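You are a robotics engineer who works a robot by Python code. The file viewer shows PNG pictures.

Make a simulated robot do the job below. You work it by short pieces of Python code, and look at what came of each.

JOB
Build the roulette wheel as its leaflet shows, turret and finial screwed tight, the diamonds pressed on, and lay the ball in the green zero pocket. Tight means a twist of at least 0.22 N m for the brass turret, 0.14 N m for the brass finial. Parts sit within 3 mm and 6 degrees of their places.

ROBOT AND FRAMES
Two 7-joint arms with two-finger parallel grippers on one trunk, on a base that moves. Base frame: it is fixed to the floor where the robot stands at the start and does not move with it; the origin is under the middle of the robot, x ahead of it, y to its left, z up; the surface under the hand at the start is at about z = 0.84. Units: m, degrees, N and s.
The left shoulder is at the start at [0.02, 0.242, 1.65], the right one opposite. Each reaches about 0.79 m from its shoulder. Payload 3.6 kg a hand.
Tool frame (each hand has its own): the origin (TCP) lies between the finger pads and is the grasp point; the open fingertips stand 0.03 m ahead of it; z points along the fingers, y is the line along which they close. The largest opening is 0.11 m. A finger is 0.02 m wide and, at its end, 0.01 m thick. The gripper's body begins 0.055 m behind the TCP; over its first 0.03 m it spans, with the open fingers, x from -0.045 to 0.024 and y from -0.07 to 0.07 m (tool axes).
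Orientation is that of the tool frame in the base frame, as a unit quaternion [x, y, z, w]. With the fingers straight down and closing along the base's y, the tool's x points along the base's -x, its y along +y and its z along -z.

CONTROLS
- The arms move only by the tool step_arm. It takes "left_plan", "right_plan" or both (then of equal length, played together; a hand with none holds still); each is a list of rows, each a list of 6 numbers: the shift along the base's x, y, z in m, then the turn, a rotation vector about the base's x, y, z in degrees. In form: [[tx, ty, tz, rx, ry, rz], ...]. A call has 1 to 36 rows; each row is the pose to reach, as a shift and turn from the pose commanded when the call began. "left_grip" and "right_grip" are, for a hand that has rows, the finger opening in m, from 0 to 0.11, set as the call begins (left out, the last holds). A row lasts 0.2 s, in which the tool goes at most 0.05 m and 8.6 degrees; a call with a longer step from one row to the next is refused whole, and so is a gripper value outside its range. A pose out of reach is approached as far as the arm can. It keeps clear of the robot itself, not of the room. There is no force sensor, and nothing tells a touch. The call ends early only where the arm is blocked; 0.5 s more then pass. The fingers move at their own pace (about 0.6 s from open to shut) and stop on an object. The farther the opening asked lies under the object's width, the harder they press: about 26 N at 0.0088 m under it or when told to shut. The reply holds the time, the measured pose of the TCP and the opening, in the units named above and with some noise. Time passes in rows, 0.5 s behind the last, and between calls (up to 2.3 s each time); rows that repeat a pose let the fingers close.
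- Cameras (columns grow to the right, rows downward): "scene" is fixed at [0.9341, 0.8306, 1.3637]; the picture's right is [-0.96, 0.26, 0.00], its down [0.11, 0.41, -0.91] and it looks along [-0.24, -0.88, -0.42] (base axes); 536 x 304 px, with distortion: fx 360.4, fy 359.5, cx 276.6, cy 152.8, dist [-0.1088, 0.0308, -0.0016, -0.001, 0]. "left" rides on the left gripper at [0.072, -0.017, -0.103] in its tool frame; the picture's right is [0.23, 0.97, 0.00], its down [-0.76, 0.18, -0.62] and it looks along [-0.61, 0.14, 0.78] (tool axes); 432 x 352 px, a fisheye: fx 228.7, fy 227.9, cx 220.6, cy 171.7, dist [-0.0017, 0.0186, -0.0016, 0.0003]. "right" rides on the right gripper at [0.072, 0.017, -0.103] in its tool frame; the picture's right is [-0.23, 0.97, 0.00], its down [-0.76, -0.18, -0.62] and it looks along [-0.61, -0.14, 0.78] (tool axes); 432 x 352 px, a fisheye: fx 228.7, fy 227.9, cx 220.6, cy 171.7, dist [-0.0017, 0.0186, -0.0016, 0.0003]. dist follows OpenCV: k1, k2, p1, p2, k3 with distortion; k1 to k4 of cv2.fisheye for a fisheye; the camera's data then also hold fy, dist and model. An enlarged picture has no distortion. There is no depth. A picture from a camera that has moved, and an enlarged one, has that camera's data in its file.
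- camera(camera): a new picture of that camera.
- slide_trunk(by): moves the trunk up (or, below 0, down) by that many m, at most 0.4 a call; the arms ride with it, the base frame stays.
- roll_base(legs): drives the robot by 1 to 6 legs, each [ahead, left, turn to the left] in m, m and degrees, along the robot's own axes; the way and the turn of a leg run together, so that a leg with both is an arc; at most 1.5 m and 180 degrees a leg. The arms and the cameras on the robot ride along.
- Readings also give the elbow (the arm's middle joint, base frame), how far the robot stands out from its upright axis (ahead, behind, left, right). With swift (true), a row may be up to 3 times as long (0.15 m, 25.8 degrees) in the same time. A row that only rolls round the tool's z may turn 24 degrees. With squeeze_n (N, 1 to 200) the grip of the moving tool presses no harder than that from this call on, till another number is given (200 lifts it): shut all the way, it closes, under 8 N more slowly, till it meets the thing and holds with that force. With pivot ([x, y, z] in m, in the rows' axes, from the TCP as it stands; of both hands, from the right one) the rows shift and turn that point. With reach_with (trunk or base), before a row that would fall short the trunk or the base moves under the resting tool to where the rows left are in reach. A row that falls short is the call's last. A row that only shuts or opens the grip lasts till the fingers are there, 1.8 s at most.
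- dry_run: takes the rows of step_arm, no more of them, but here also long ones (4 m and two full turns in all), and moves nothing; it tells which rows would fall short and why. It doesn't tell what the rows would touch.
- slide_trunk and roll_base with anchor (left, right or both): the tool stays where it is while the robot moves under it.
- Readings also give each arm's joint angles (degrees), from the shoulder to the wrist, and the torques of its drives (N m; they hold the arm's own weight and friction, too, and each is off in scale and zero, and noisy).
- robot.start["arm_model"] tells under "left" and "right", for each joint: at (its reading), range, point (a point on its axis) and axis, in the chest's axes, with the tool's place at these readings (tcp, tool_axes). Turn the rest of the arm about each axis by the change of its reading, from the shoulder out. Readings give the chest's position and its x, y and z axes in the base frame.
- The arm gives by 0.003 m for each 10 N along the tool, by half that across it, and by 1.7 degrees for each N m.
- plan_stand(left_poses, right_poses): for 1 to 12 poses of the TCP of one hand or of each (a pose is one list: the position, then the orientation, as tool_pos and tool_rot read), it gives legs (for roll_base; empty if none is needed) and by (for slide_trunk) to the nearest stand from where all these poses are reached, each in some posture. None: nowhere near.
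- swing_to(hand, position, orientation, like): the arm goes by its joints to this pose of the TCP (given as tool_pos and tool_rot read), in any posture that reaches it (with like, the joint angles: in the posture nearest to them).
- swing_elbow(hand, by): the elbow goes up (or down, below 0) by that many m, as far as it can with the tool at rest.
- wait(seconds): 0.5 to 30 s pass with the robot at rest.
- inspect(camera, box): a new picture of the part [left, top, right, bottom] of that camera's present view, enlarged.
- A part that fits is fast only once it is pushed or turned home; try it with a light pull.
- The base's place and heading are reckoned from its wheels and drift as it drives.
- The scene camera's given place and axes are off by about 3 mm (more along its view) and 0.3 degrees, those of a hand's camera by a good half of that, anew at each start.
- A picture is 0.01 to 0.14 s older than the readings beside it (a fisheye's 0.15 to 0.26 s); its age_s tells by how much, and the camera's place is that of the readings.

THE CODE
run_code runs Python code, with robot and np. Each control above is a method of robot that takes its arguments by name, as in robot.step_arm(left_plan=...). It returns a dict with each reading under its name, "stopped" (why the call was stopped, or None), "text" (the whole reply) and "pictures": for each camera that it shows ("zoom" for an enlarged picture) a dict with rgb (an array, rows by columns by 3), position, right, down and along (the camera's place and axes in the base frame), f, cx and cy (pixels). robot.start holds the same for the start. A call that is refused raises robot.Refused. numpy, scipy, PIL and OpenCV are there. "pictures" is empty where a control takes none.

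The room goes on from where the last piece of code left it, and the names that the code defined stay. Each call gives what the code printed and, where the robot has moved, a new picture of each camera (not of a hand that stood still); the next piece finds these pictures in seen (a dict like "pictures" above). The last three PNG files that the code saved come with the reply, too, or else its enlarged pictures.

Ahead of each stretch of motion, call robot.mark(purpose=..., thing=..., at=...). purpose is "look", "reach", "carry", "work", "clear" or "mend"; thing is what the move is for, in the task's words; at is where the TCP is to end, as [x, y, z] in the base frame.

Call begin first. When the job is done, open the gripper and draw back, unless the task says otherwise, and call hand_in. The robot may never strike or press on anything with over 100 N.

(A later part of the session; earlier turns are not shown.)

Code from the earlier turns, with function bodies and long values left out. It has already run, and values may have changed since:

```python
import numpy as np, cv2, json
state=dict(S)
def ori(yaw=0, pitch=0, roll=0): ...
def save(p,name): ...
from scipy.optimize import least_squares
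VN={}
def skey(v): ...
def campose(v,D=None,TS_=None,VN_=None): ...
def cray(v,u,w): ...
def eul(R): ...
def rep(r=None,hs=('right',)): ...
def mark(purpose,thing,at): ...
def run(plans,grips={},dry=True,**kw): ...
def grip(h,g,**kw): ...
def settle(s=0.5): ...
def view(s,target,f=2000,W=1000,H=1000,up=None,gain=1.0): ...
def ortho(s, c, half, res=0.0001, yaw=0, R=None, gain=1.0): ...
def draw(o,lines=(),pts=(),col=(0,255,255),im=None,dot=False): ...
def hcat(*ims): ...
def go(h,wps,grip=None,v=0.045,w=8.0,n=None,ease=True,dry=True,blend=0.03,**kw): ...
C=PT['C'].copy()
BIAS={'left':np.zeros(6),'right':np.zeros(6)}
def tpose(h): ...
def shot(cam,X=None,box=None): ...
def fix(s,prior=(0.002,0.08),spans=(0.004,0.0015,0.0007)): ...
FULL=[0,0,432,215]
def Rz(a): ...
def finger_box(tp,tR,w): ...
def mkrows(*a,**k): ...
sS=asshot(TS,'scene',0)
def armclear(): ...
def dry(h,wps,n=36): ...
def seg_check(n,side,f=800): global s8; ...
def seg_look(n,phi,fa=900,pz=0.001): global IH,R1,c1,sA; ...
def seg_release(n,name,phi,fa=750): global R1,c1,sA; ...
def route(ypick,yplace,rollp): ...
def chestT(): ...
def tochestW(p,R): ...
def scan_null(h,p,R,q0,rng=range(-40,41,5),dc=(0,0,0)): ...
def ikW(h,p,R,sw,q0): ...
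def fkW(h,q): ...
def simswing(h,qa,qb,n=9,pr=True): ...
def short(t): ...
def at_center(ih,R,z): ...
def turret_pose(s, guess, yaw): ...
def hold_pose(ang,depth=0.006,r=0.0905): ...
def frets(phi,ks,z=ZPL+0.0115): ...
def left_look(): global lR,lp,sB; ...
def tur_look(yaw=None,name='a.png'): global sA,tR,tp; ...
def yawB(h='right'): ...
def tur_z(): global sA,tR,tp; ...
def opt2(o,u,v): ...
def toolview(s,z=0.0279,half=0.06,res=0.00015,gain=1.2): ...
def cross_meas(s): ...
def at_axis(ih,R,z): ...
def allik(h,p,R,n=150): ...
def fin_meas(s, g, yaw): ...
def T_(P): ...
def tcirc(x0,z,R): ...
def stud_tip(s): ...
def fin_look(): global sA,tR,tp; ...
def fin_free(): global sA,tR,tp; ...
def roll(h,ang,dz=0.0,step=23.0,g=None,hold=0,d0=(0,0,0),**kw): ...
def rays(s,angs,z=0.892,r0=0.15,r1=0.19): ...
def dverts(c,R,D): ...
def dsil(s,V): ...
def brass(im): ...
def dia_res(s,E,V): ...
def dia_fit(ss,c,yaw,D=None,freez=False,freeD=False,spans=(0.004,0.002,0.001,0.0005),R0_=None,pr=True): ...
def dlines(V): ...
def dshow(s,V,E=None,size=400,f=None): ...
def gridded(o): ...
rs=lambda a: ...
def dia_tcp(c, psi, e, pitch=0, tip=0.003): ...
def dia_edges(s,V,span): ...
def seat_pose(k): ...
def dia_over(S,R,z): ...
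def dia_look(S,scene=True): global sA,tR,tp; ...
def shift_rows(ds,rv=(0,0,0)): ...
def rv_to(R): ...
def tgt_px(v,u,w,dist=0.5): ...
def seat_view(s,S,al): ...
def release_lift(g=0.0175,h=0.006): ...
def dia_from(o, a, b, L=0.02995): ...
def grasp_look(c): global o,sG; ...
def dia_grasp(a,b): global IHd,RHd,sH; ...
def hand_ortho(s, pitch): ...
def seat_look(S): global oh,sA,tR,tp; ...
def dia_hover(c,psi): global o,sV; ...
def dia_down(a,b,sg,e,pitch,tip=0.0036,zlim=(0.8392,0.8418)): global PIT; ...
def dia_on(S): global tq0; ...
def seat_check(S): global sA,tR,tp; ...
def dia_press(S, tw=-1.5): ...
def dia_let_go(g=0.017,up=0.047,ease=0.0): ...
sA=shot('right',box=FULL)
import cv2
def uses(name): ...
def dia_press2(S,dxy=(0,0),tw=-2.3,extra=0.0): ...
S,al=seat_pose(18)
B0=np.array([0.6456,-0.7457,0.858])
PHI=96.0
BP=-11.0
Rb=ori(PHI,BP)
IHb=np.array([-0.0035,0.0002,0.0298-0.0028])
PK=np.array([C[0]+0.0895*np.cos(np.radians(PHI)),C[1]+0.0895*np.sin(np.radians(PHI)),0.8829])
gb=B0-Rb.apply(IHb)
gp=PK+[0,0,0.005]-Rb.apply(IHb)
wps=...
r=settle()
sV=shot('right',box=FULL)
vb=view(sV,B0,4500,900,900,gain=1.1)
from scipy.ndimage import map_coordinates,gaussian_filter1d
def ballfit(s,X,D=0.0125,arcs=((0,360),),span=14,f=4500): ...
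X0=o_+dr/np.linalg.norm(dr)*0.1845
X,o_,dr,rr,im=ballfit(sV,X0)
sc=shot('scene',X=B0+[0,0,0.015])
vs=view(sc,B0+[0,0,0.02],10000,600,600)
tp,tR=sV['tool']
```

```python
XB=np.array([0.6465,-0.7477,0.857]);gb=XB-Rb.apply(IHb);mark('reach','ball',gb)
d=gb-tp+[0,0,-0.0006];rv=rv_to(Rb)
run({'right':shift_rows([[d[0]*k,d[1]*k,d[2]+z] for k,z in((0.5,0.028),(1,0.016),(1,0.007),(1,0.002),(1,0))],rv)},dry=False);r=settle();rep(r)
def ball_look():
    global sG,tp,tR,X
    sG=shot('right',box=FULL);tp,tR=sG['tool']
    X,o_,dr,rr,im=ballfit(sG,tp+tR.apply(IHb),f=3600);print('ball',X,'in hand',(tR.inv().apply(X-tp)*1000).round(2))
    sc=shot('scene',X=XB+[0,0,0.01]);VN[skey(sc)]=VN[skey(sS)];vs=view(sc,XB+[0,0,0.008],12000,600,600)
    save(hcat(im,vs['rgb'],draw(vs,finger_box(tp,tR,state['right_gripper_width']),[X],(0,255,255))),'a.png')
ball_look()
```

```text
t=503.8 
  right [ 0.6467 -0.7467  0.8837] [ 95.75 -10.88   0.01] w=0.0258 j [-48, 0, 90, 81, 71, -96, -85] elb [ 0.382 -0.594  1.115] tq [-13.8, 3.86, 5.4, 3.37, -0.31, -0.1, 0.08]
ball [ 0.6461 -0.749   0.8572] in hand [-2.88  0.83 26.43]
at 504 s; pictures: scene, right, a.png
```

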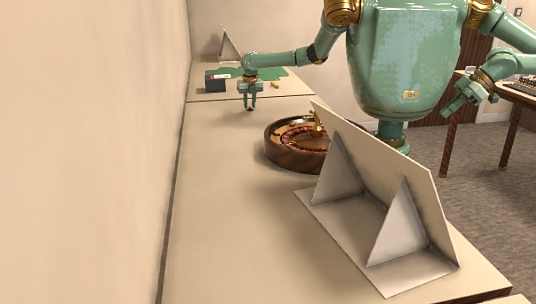

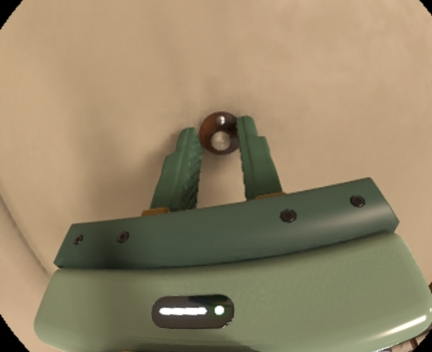

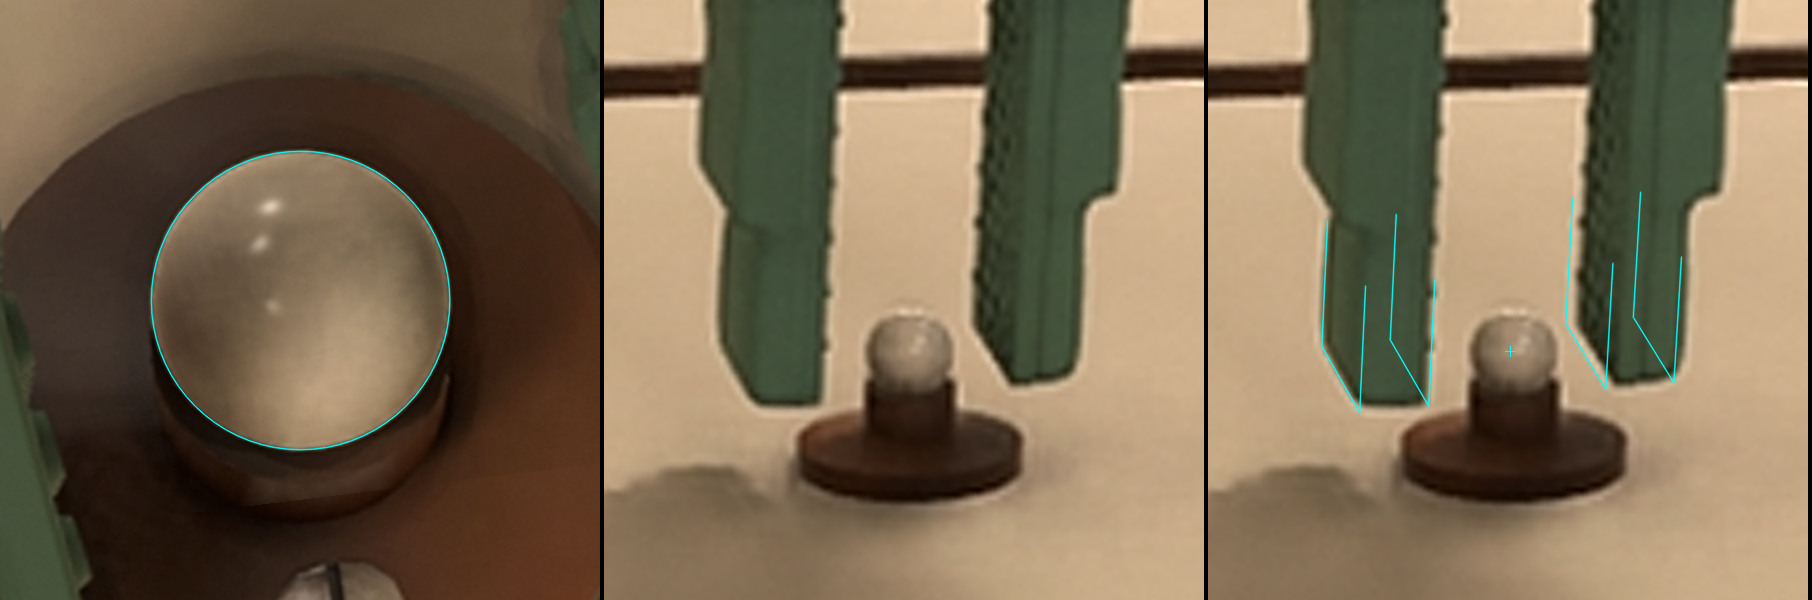

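```python
r=grip('right',0.0,squeeze_n=7.5);rep(r);r=settle();print(state['right_gripper_width'])
sG=shot('right',box=FULL);tp,tR=sG['tool'];vb=view(sG,tp+tR.apply(IHb),3600,700,700,gain=1.2)
sc=shot('scene',X=XB+[0,0,0.01]);VN[skey(sc)]=VN[skey(sS)];vs=view(sc,XB+[0,0,0.008],14000,700,700)
save(hcat(vb['rgb'],vs['rgb']),'a.png')
```

```text
t=505.2 
  right [ 0.6469 -0.7466  0.8847] [ 96.13 -10.88   0.01] w=0.0113 j [-47, 0, 92, 81, 70, -97, -86] elb [ 0.38  -0.588  1.11 ] tq [-13.57, 4.02, 5.05, 3.58, -0.2, 0.04, 0.1]
0.0113
at 506 s; pictures: scene, right, a.png
```

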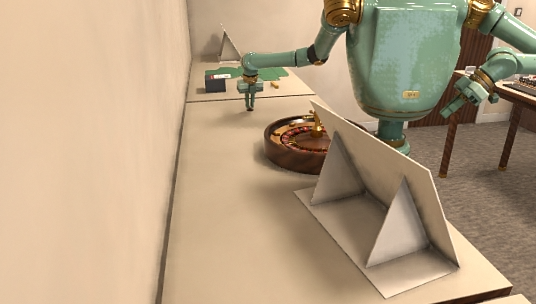

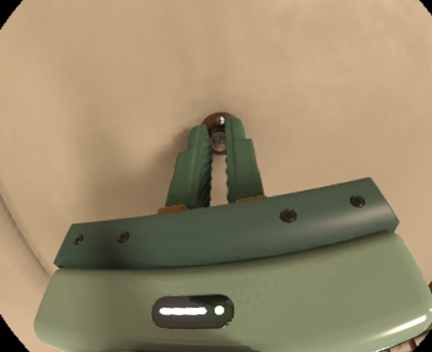

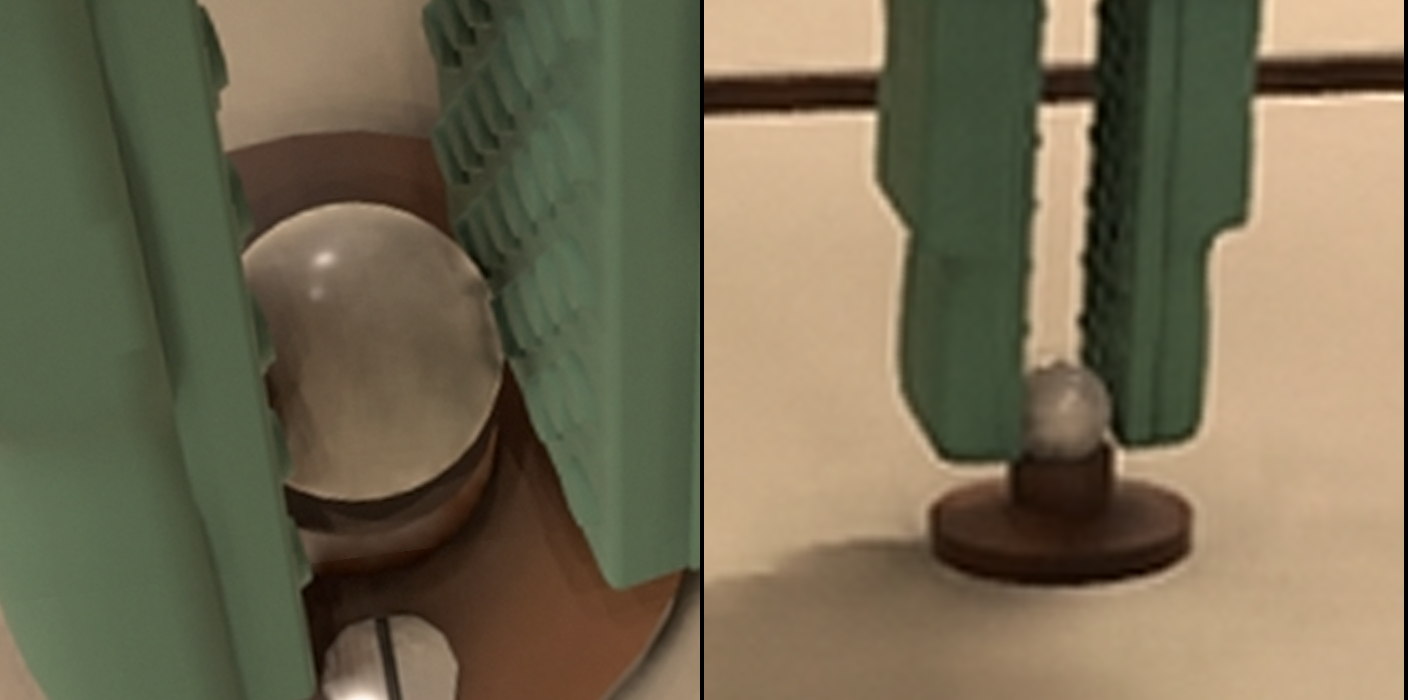

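```python
mark('carry','ball',gp)
v0=view(sG,tp+tR.apply(IHb),3600,700,700,gain=1.2,up=tR.apply([-1,0,0])) if False else toolview(sG,0.027,0.0175,0.00005)
r=run({'right':shift_rows([[0,0,0.002],[0,0,0.007],[0,0,0.012]])},dry=False);r=settle();rep(r)
sH=shot('right',box=FULL);v1=toolview(sH,0.027,0.0175,0.00005);save(hcat(v0['rgb'],v1['rgb']),'a.png')
```

```text
t=507.1 
  right [ 0.6463 -0.7471  0.8955] [ 96.05 -10.85   0.1 ] w=0.0113 j [-48, 0, 92, 83, 72, -99, -84] elb [ 0.382 -0.591  1.119] tq [-13.63, 4.57, 5.52, 3.52, -0.29, -0.09, 0.05]
at 507 s; pictures: scene, right, a.png
```

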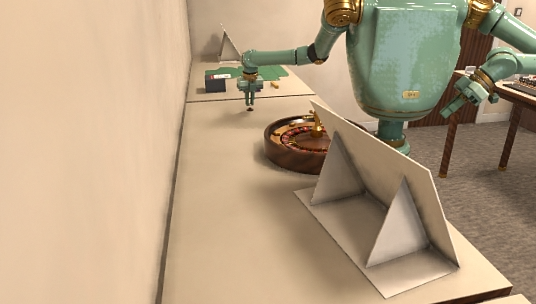

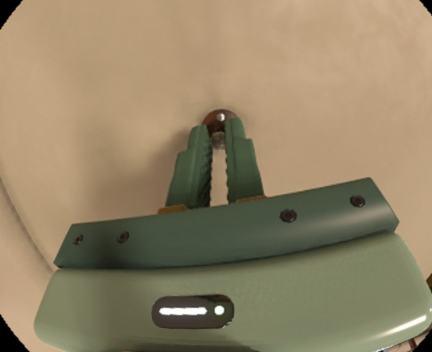

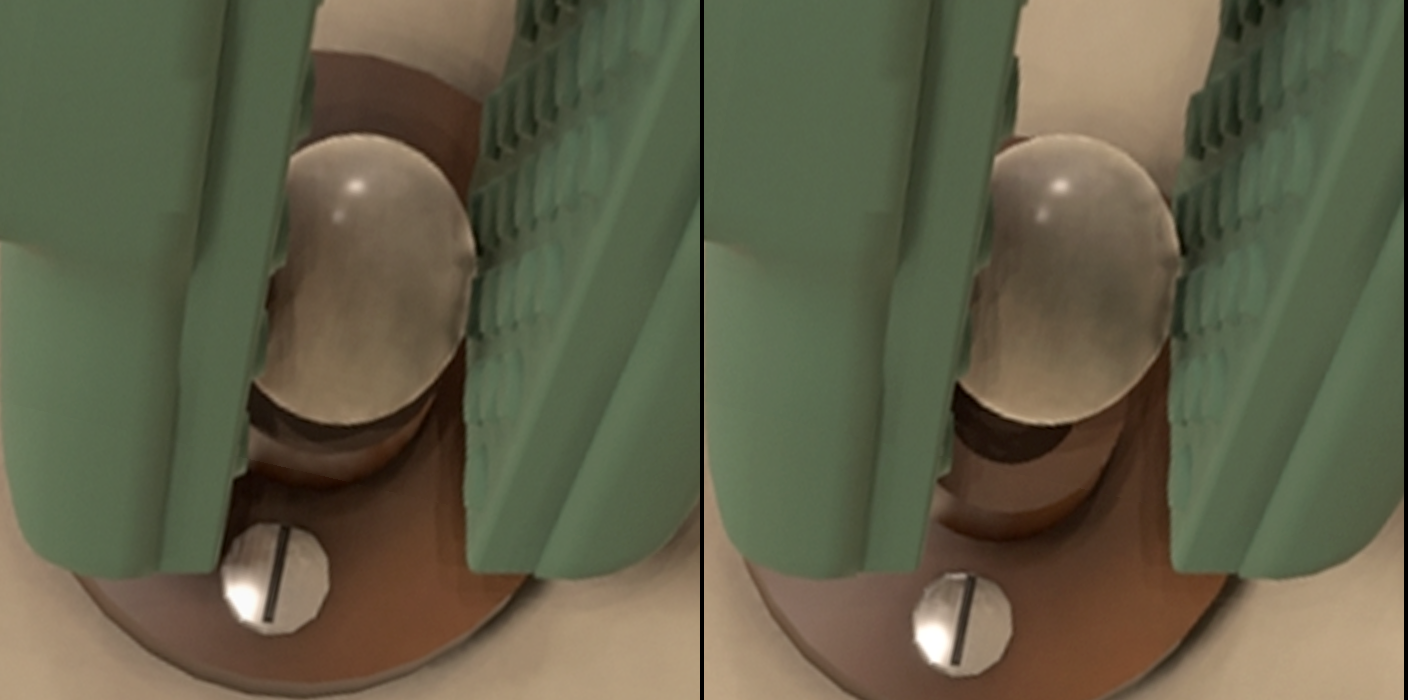

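```python
def ballfit2(s,X,arcs,D=0.0125,span=14,f=3600):
    for it in range(2):
        v=view(s,X,f,600,600);g=v['rgb'].astype(float);cx=cy=299.5;rr=f*np.tan(np.arcsin(D/2/np.linalg.norm(campose(s)[0]-X)))
        for sp in (span if it==0 else 5,4):
            a=np.radians(np.concatenate([np.arange(a0,a1,3) for a0,a1 in arcs]));t=np.arange(-sp,sp,0.1)
            pr=np.stack([map_coordinates(g[:,:,k],[cy+np.sin(a)[:,None]*(rr+t),cx+np.cos(a)[:,None]*(rr+t)],order=1) for k in range(3)],2)
            d=t[np.linalg.norm(gaussian_filter1d(pr,10,axis=1,order=1),axis=2).argmax(1)]
            x=least_squares(lambda x:x[0]*np.cos(a)+x[1]*np.sin(a)+x[2]-d,[0,0,0],loss='cauchy',f_scale=0.5).x;cx+=x[0];cy+=x[1];rr+=x[2]
        o_,dr=cray(v,cx,cy);dr=dr/np.linalg.norm(dr);X=o_+dr*(D/2/np.sin(np.arctan(rr/f)))
    im=v['rgb'].copy();cv2.circle(im,(int(round(cx*16)),int(round(cy*16))),int(rr*16),(0,255,255),1,cv2.LINE_AA,4)
    return X,im
tp,tR=sH['tool'];X,im=ballfit2(sH,tp+tR.apply(IHb),((10,115),(230,325)));ih=tR.inv().apply(X-tp);print((ih*1000).round(2));save(im,'b.png')
if np.linalg.norm(ih-IHb)<0.002: IHb=np.array([ih[0],0.0002,ih[2]])
gp=PK+[0,0,0.005]-Rb.apply(IHb);mark('carry','ball',gp)
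wps=[(tp+[0.002,0.008,0.035],Rb),(np.array([0.665,-0.52,0.962]),Rb),(np.array([0.665,-0.27,0.968]),Rb),(np.array([0.60,-0.15,0.965]),Rb),(gp+[0.01,0.003,0.04],Rb),(gp+[0,0,0.016],Rb)]
go('right',wps,v=0.04,blend=0.025);r=settle();rep(r)
def pocket_look():
    global sA,tp,tR
    sA=fix(shot('right',box=FULL));tp,tR=sA['tool'];b=tp+tR.apply(IHb);print('ball off its rest (mm; out, ccw, up)',(Rz(-PHI).apply(b-PK)*1000).round(2))
    o_=ortho(sA,np.r_[PK[:2],0.8835],0.025,0.00006,yaw=PHI,gain=1.3);im=o_['rgb'].copy();n=im.shape[0];cv2.drawMarker(im,(n//2,n//2),(0,255,255),cv2.MARKER_CROSS,20,1)
    save(hcat(im,toolview(sA,0.027,0.0175,0.00005)['rgb']),'a.png')
pocket_look()
```

```text
[-3.21  0.08 26.73]
t=512.4 
  right [ 0.5047 -0.1432  0.9307] [ 96.07 -11.19  -0.14] w=0.0113 j [6, 49, -26, 127, 103, -140, 81] elb [ 0.635 -0.363  1.093] tq [5.88, 6.45, 4.38, 3.96, -0.01, -0.09, 0.07]
loc right n [111, 72, 3] med 0.36 in 0.99 dW [-0.6963  2.1129  0.2169] rot [ 0.19  0.02 -0.1 ]
  tool [ 0.5041 -0.1407  0.9311] [ 95.97 -11.    -0.13]
ball off its rest (mm; out, ccw, up) [ 2.74 -0.05 21.36]
at 512 s; pictures: scene, right, b.png, a.png
```

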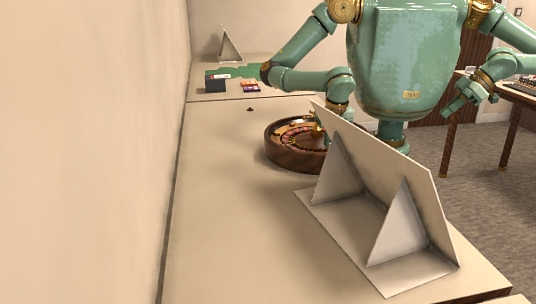

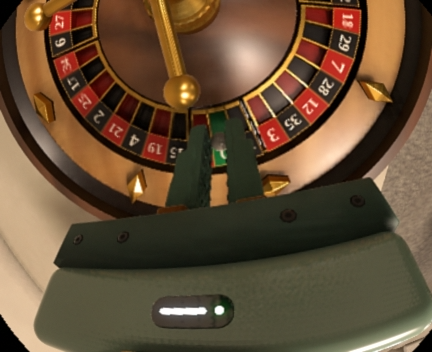

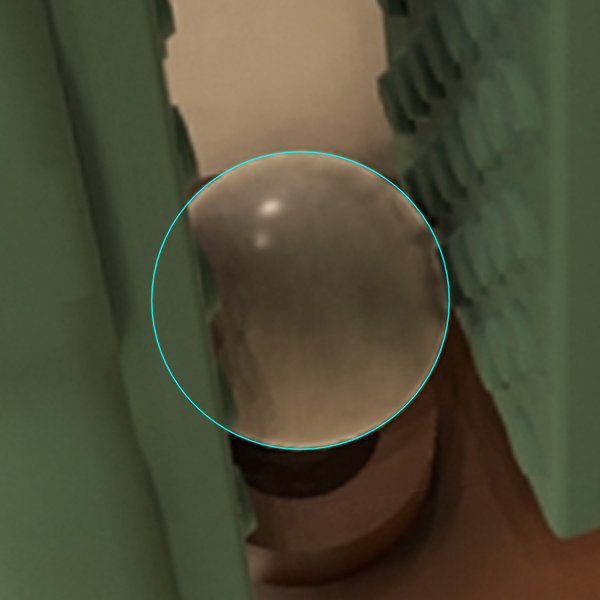

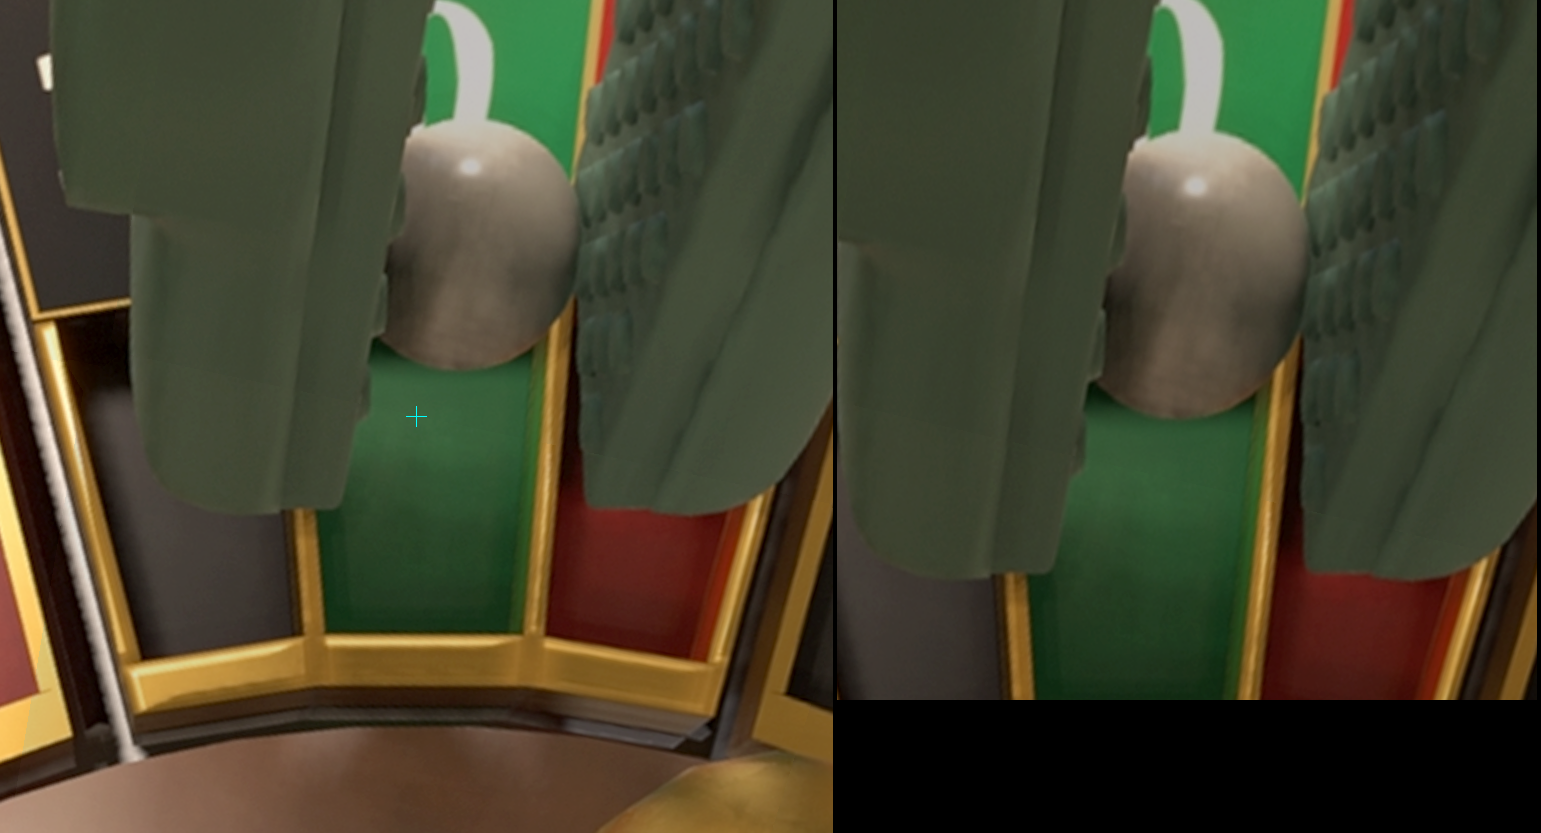

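```python
PHI=95.7;PK=np.array([C[0]+0.0897*np.cos(np.radians(PHI)),C[1]+0.0897*np.sin(np.radians(PHI)),0.8829])
d=PK+[0,0,0.0052]-(tp+tR.apply(IHb));print(d);mark('carry','ball',tp+d)
run({'right':shift_rows([[d[0]*k,d[1]*k,d[2]+z] for k,z in((0.7,0.012),(1,0.0065),(1,0.003),(1,0.001),(1,0))])},dry=False);r=settle();rep(r);pocket_look()
```

```text
[ 0.0007 -0.0025 -0.0162]
t=514.1 
  right [ 0.5037 -0.142   0.9152] [ 95.96 -11.07  -0.09] w=0.0113 j [3, 47, -25, 125, 99, -138, 77] elb [ 0.628 -0.368  1.089] tq [5.75, 6.07, 3.93, 3.72, -0.14, -0.09, 0.07]
loc right n [108, 56, 4] med 0.30 in 0.98 dW [0.0173 0.5774 0.4884] rot [ 0.26 -0.03  0.03]
  tool [ 0.5044 -0.1433  0.9156] [ 96.07 -11.01  -0.15]
ball off its rest (mm; out, ccw, up) [-0.12  0.31  5.83]
at 514 s; pictures: scene, right, a.png
```

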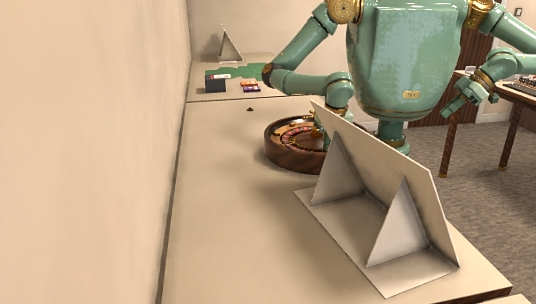

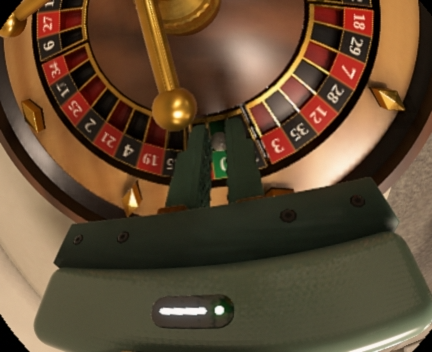

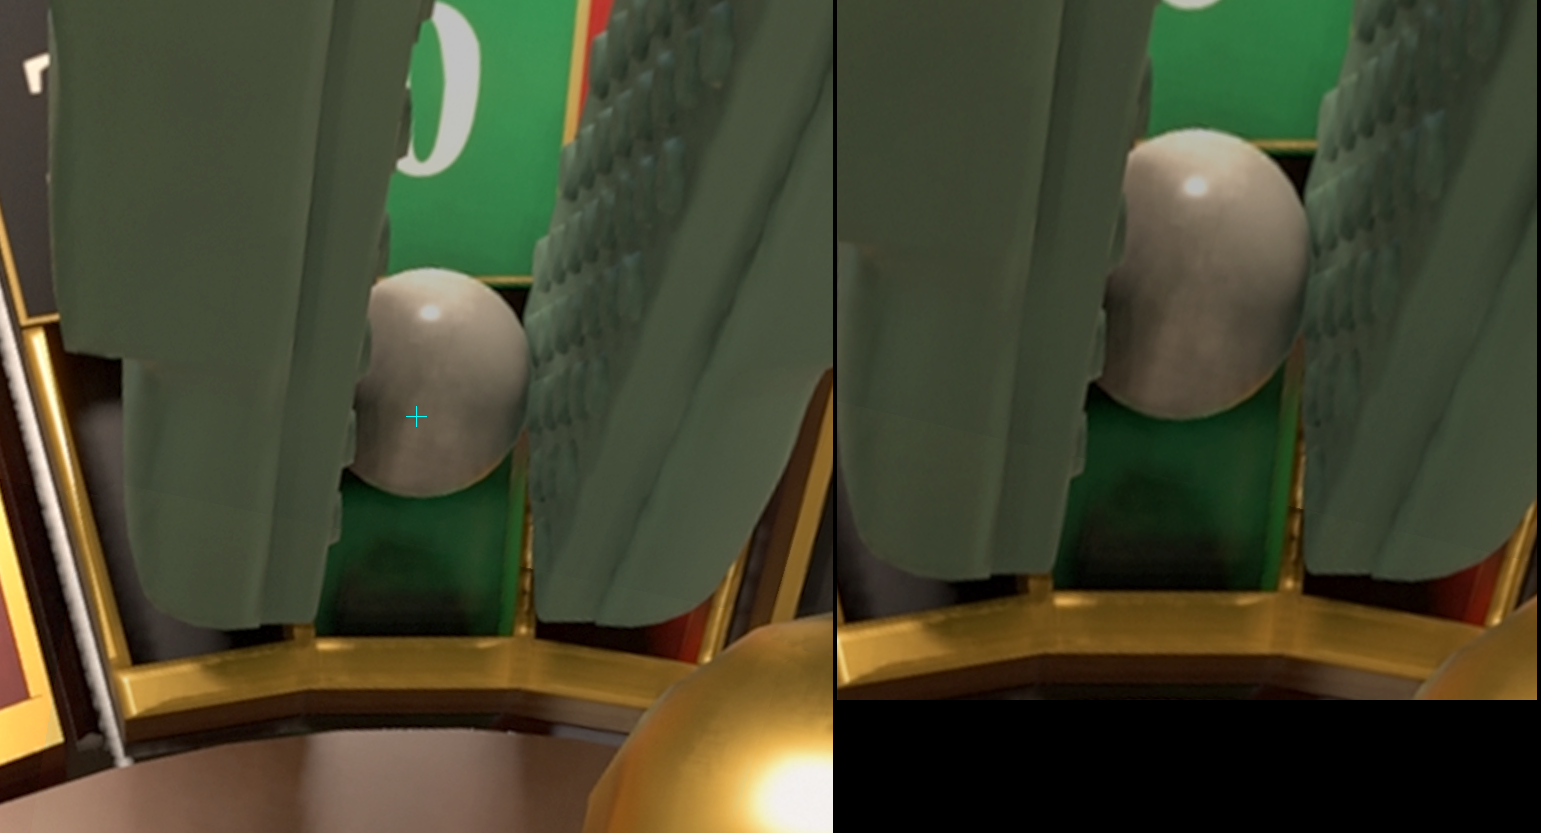

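```python
mark('clear','ball',tp+[0,0.004,0.05])
run({'right':shift_rows([[0,0,-0.0005]]*4+[[0,0,0.004],[0,0.001,0.014],[0,0.002,0.032],[0,0.004,0.05]])},{'right':0.019},dry=False);r=settle();rep(r)
sA=fix(shot('right',box=FULL));tp,tR=sA['tool']
o_=ortho(sA,np.r_[PK[:2],0.8835],0.025,0.00006,yaw=PHI,gain=1.3);save(o_['rgb'],'a.png')
```

```text
t=516.8 
  right [ 0.5069 -0.1399  0.9661] [ 96.07 -10.95  -0.13] w=0.0192 j [12, 54, -29, 130, 112, -141, 87] elb [ 0.657 -0.348  1.117] tq [6.53, 6.13, 4.61, 3.27, -0.02, -0.03, 0.07]
loc right n [132, 84, 8] med 0.36 in 0.98 dW [ 0.0824  1.6903 -0.6275] rot [ 0.17 -0.02 -1.66]
  tool [ 0.5085 -0.1393  0.9649] [ 94.39 -11.04  -0.1 ]
at 517 s; pictures: scene, right, a.png
```

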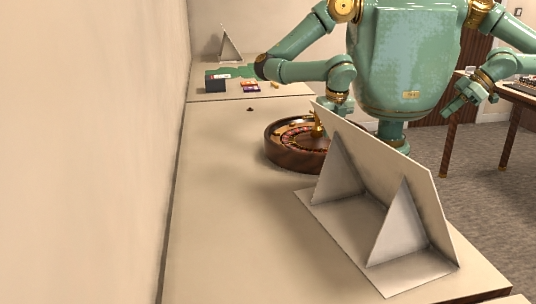

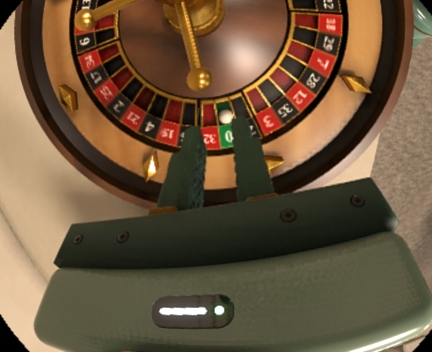

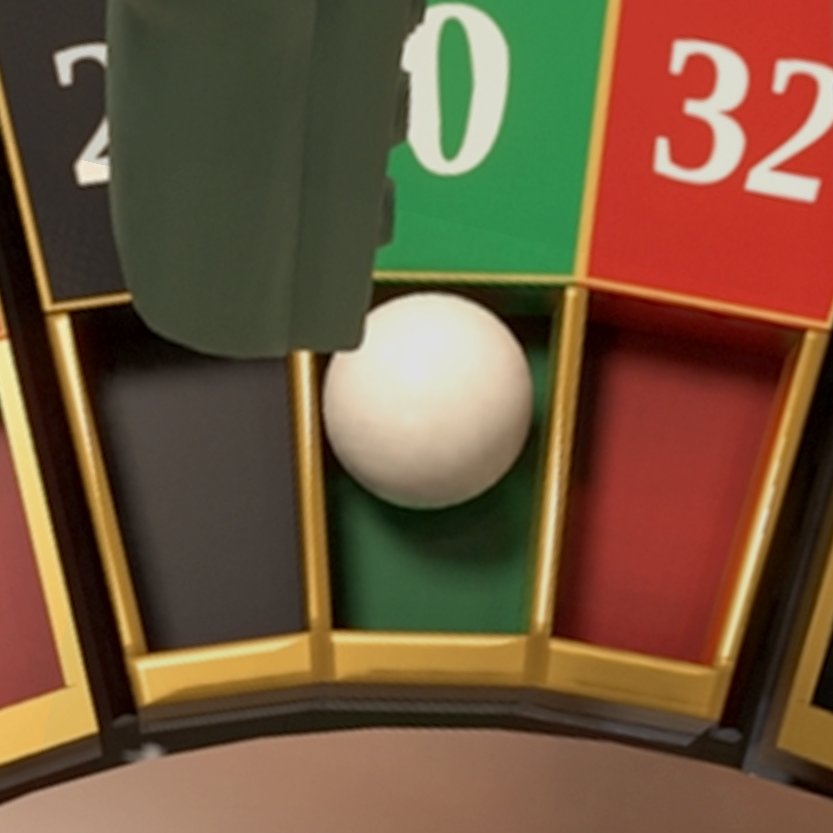

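```python
BIAS['right']=np.zeros(6);pa,Ra=tpose('right');pe=np.array([0.66,-0.17,1.11])
mark('clear','roulette wheel',pe)
rows=mkrows('right',[(pa+[0.02,0.004,0.05],ori(98,-8)),(np.array([0.59,-0.145,1.075]),ori(106,-3)),(pe,ori(118,0))],0.04,8.0,None,True,0.03)
print(len(rows),tpose('left')[0],eul(tpose('left')[1]))
r=run({'right':rows,'left':[[0,0,0,0,0,0]]*len(rows)},{'right':0.07,'left':0.07},squeeze_n=200);r=settle();rep(r,('right','left'))
sA=shot('right',box=FULL)
try: sA=fix(sA)
except Exception as ex: print(ex)
o_=ortho(sA,np.r_[C[:2],0.888],0.19,0.0003,yaw=96,gain=1.25);save(o_['rgb'],'a.png')
sl_=shot('left',box=FULL);sc=shot('scene',X=np.r_[C[:2],0.92]);VN[skey(sc)]=VN[skey(sS)]
save(hcat(view(sl_,np.r_[C[:2],0.92],1000,900,700,gain=1.2)['rgb'],view(sc,np.r_[C[:2],0.92],2200,800,700)['rgb']),'b.png')
```

```text
8 [ 0.1704 -0.0227  1.0347] [-20.64  41.37   0.35]
t=519.4 
  right [ 0.659  -0.1716  1.1088] [117.72   0.09   0.21] w=0.0704 j [-28, 67, 43, 130, 136, -142, 39] elb [ 0.684 -0.444  1.206] tq [3.91, 9.87, 5.76, 1.03, -0.1, -0.06, 0.11]
  left [ 0.1703 -0.0229  1.0346] [-20.6   41.37   0.3 ] w=0.0700 j [56, 47, -74, 127, 98, -66, -10] elb [-0.236 -0.015  1.17 ] tq [9.64, 1.53, 6.57, 3.2, 0.22, 0.49, 0.0]
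loc right n [145, 107, 10] med 0.26 in 0.96 dW [0.1846 3.7214 0.0513] rot [-0.03  0.17  0.12]
  tool [ 0.6588 -0.168   1.1089] [117.84   0.13   0.37]
at 519 s; pictures: scene, right, left, a.png, b.png
```

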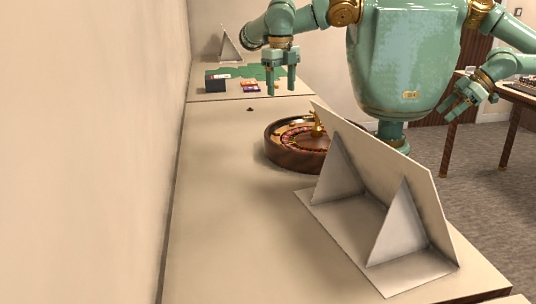

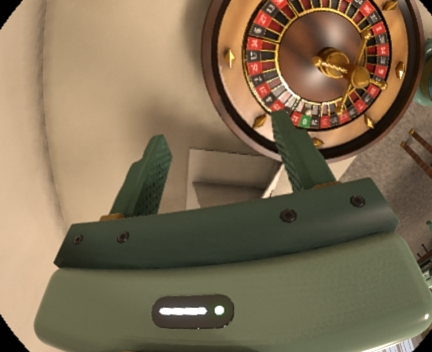

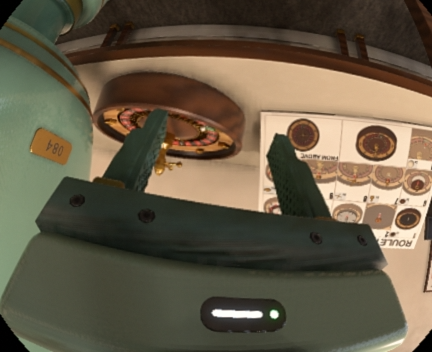

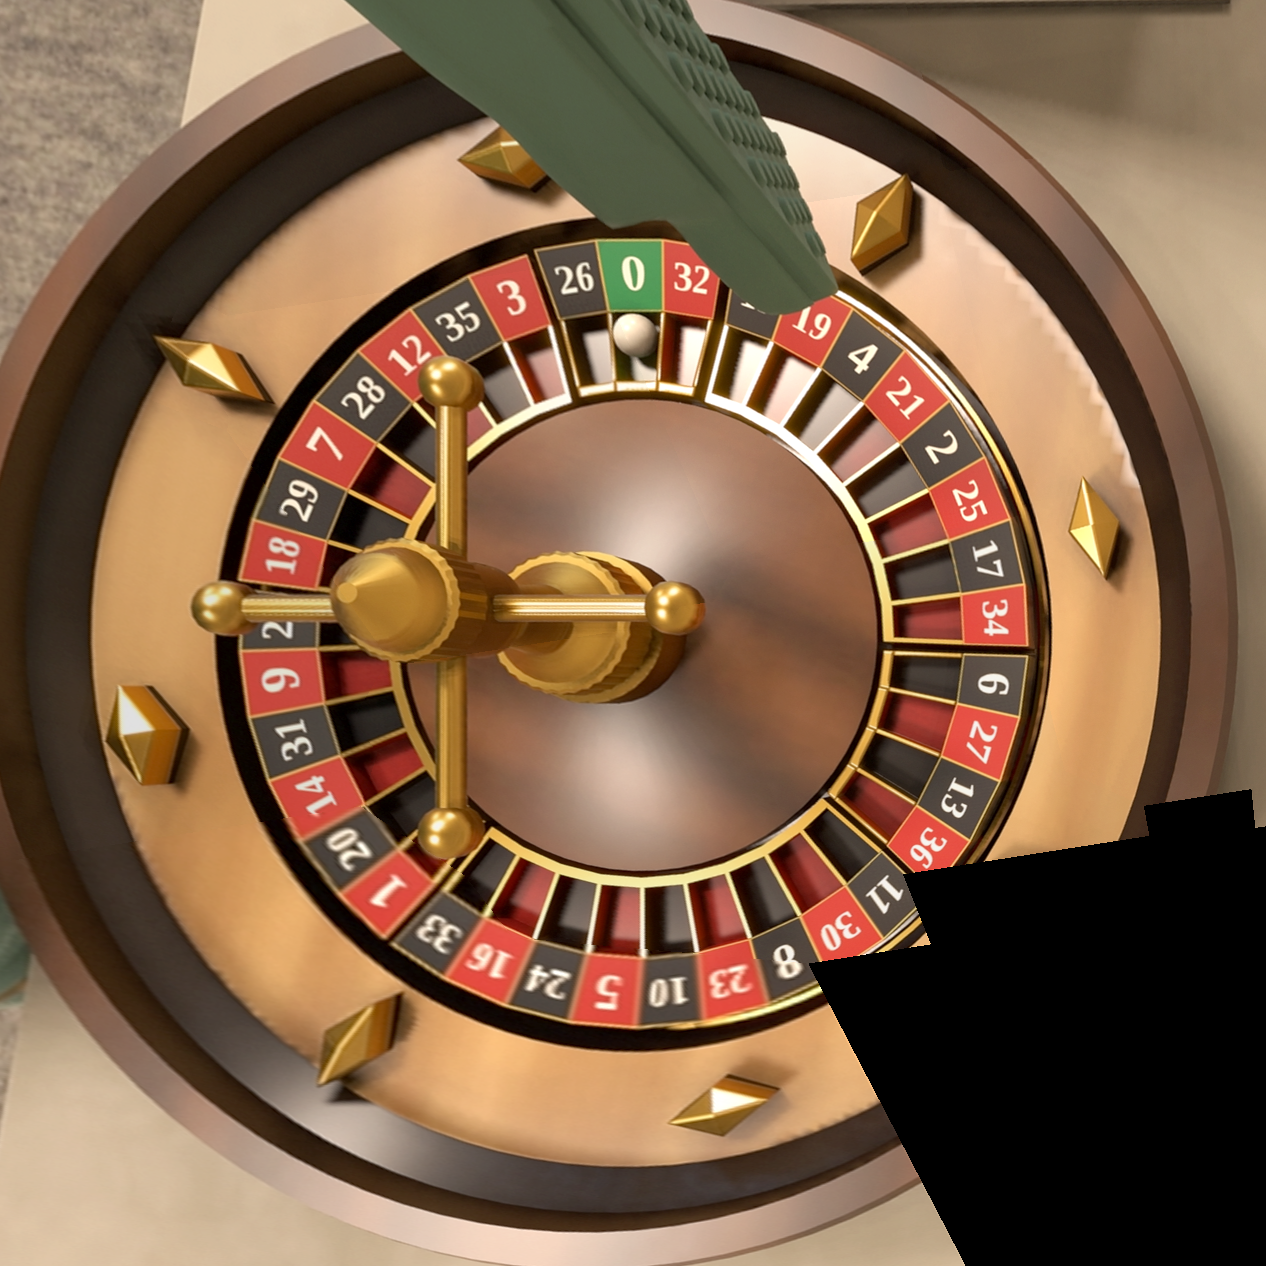

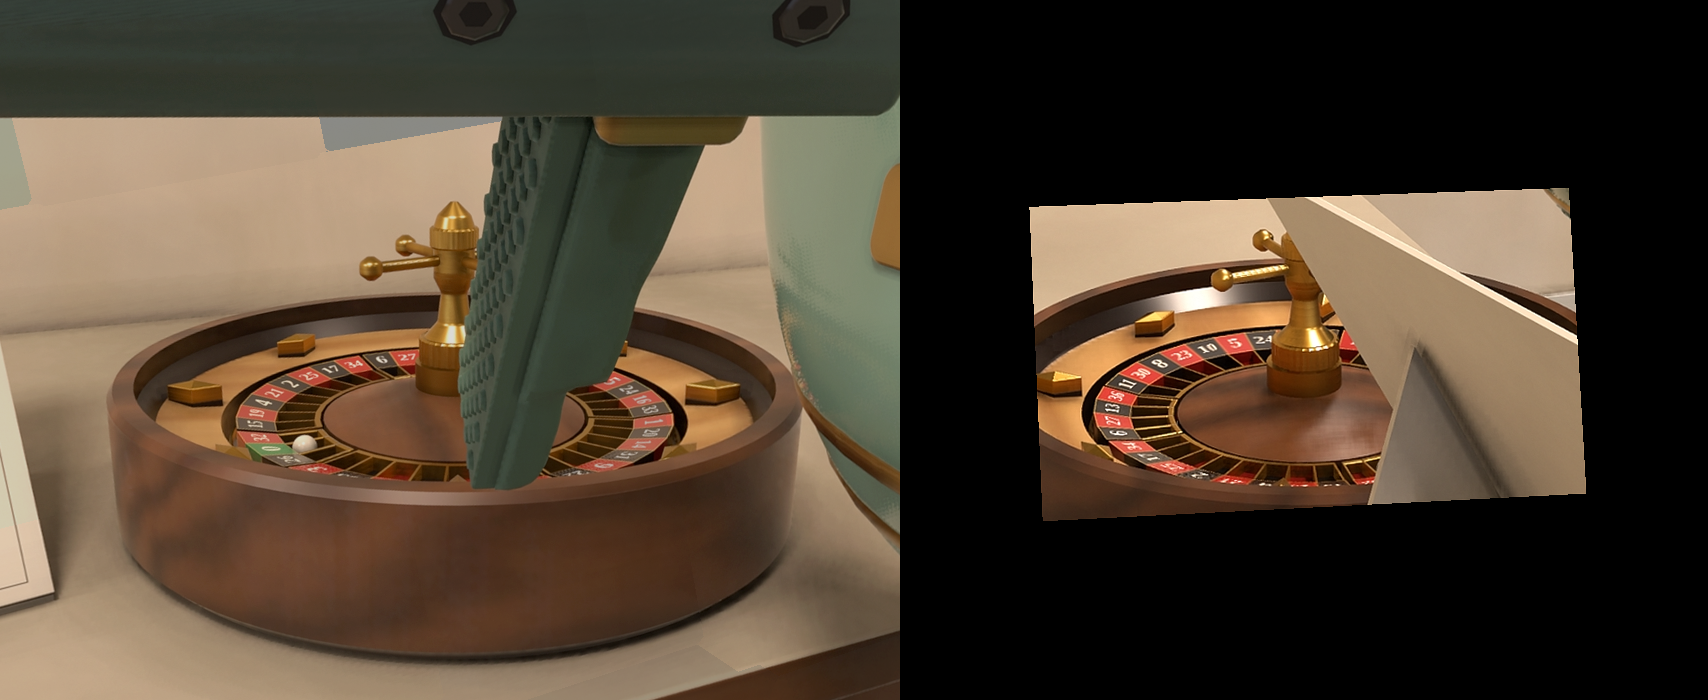

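```python
z=robot.inspect(camera='left',box=[255,100,432,255])['pictures']['zoom']['rgb'];print(z.shape)
z1=robot.inspect(camera='left',box=[275,110,345,170])['pictures']['zoom']['rgb']
z2=robot.inspect(camera='left',box=[342,112,412,172])['pictures']['zoom']['rgb']
up2=lambda a,k=2:cv2.resize(np.ascontiguousarray(a[::-1,::-1]),None,fx=k,fy=k,interpolation=cv2.INTER_CUBIC)
save(hcat(up2(z1),up2(z2)),'a.png')
save(view(sl_,np.array([0.56,0.17,0.98]),1700,1600,1100,gain=1.1)['rgb'],'b.png')
z3=robot.inspect(camera='scene',box=[150,60,400,220])['pictures']['zoom']['rgb'];save(cv2.resize(z3,None,fx=2,fy=2,interpolation=cv2.INTER_CUBIC),'c.png')
```

```text
(432, 432, 3)
at 519 s; pictures: a.png, b.png, c.png
```

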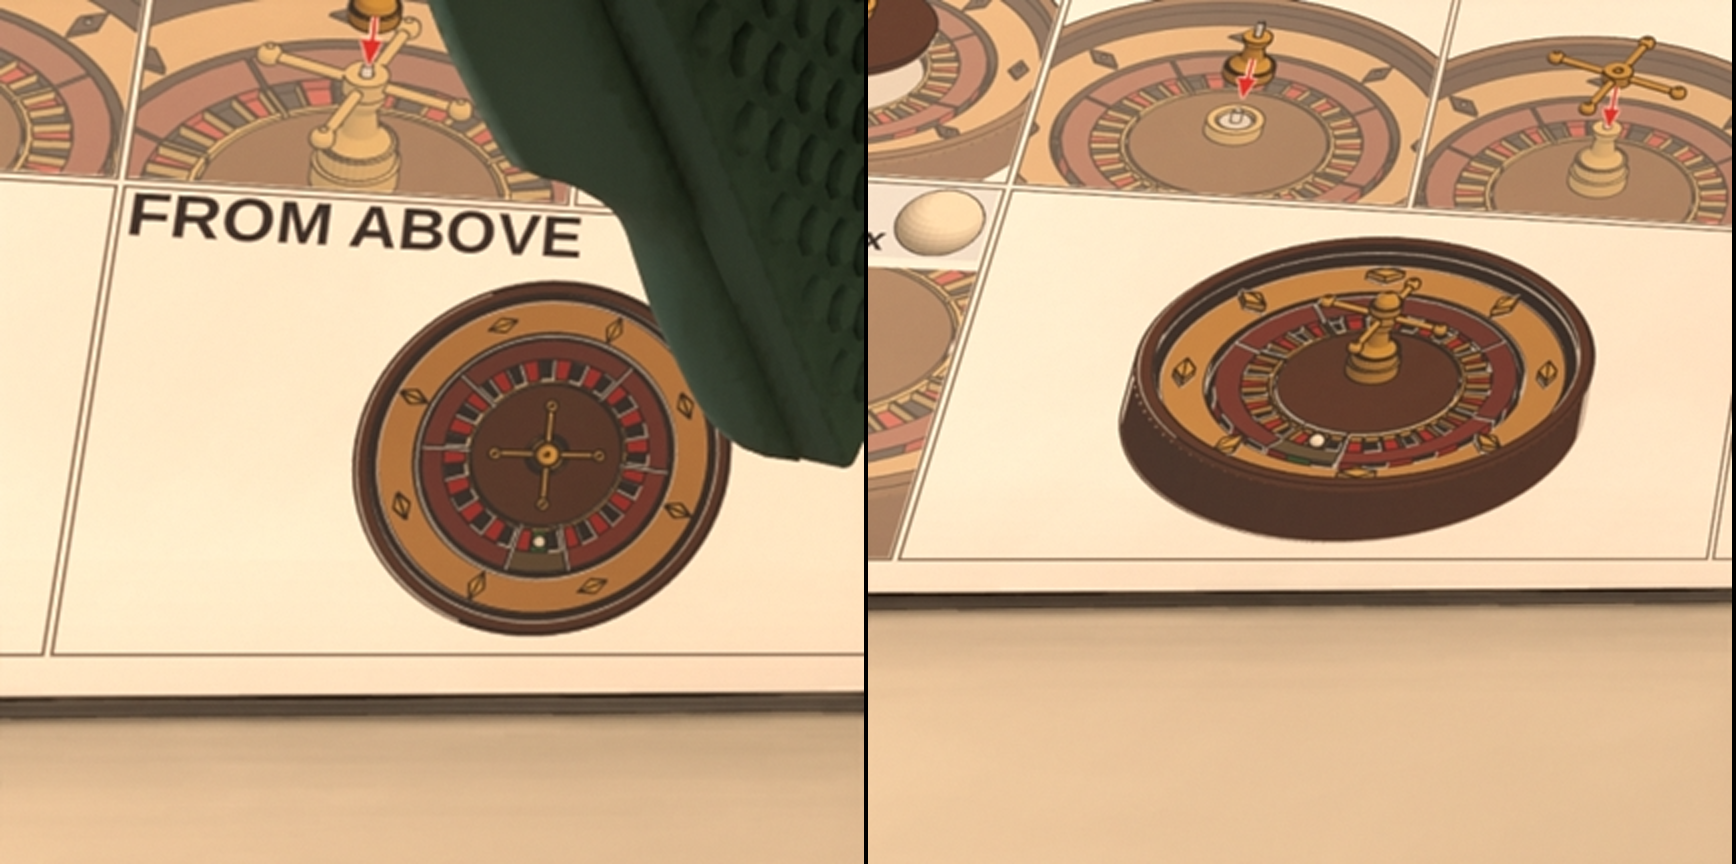

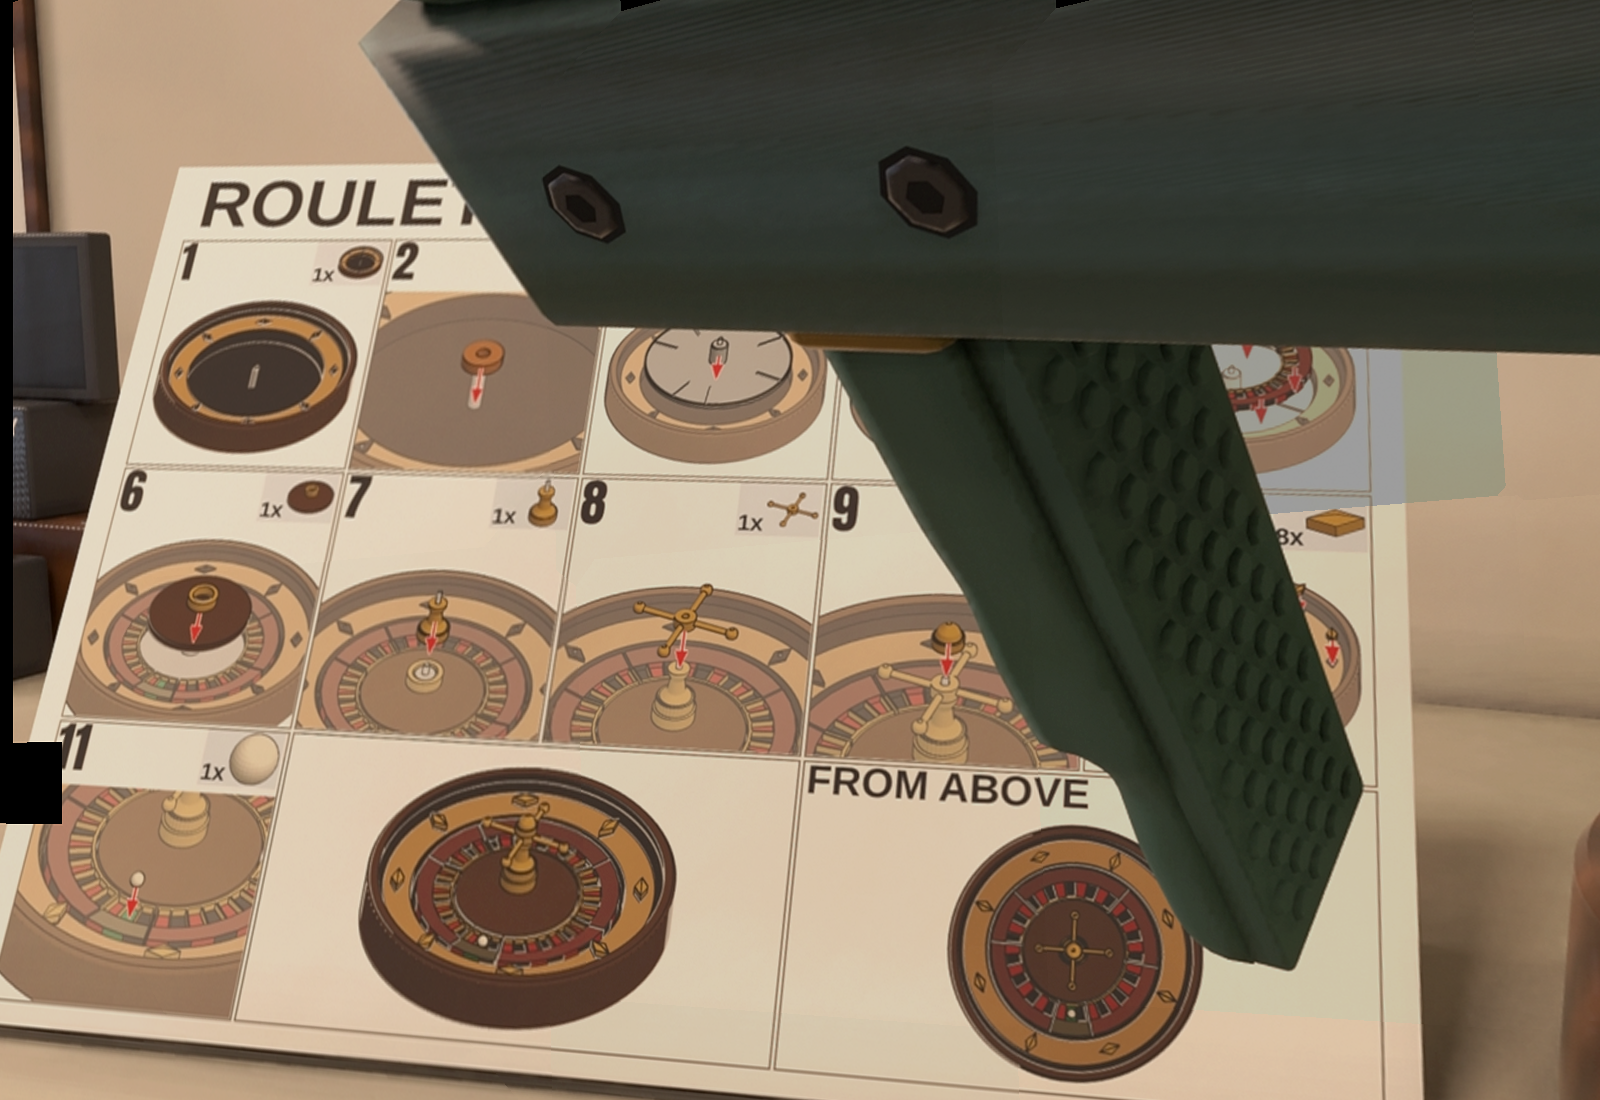

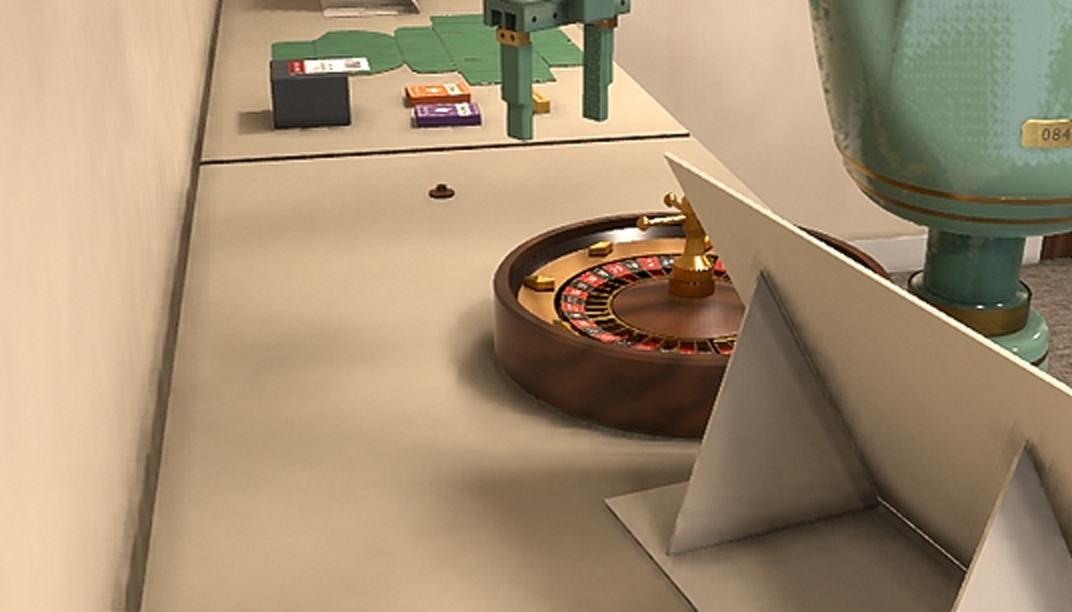

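Request:
hand_in()

```text
Handed in.
```

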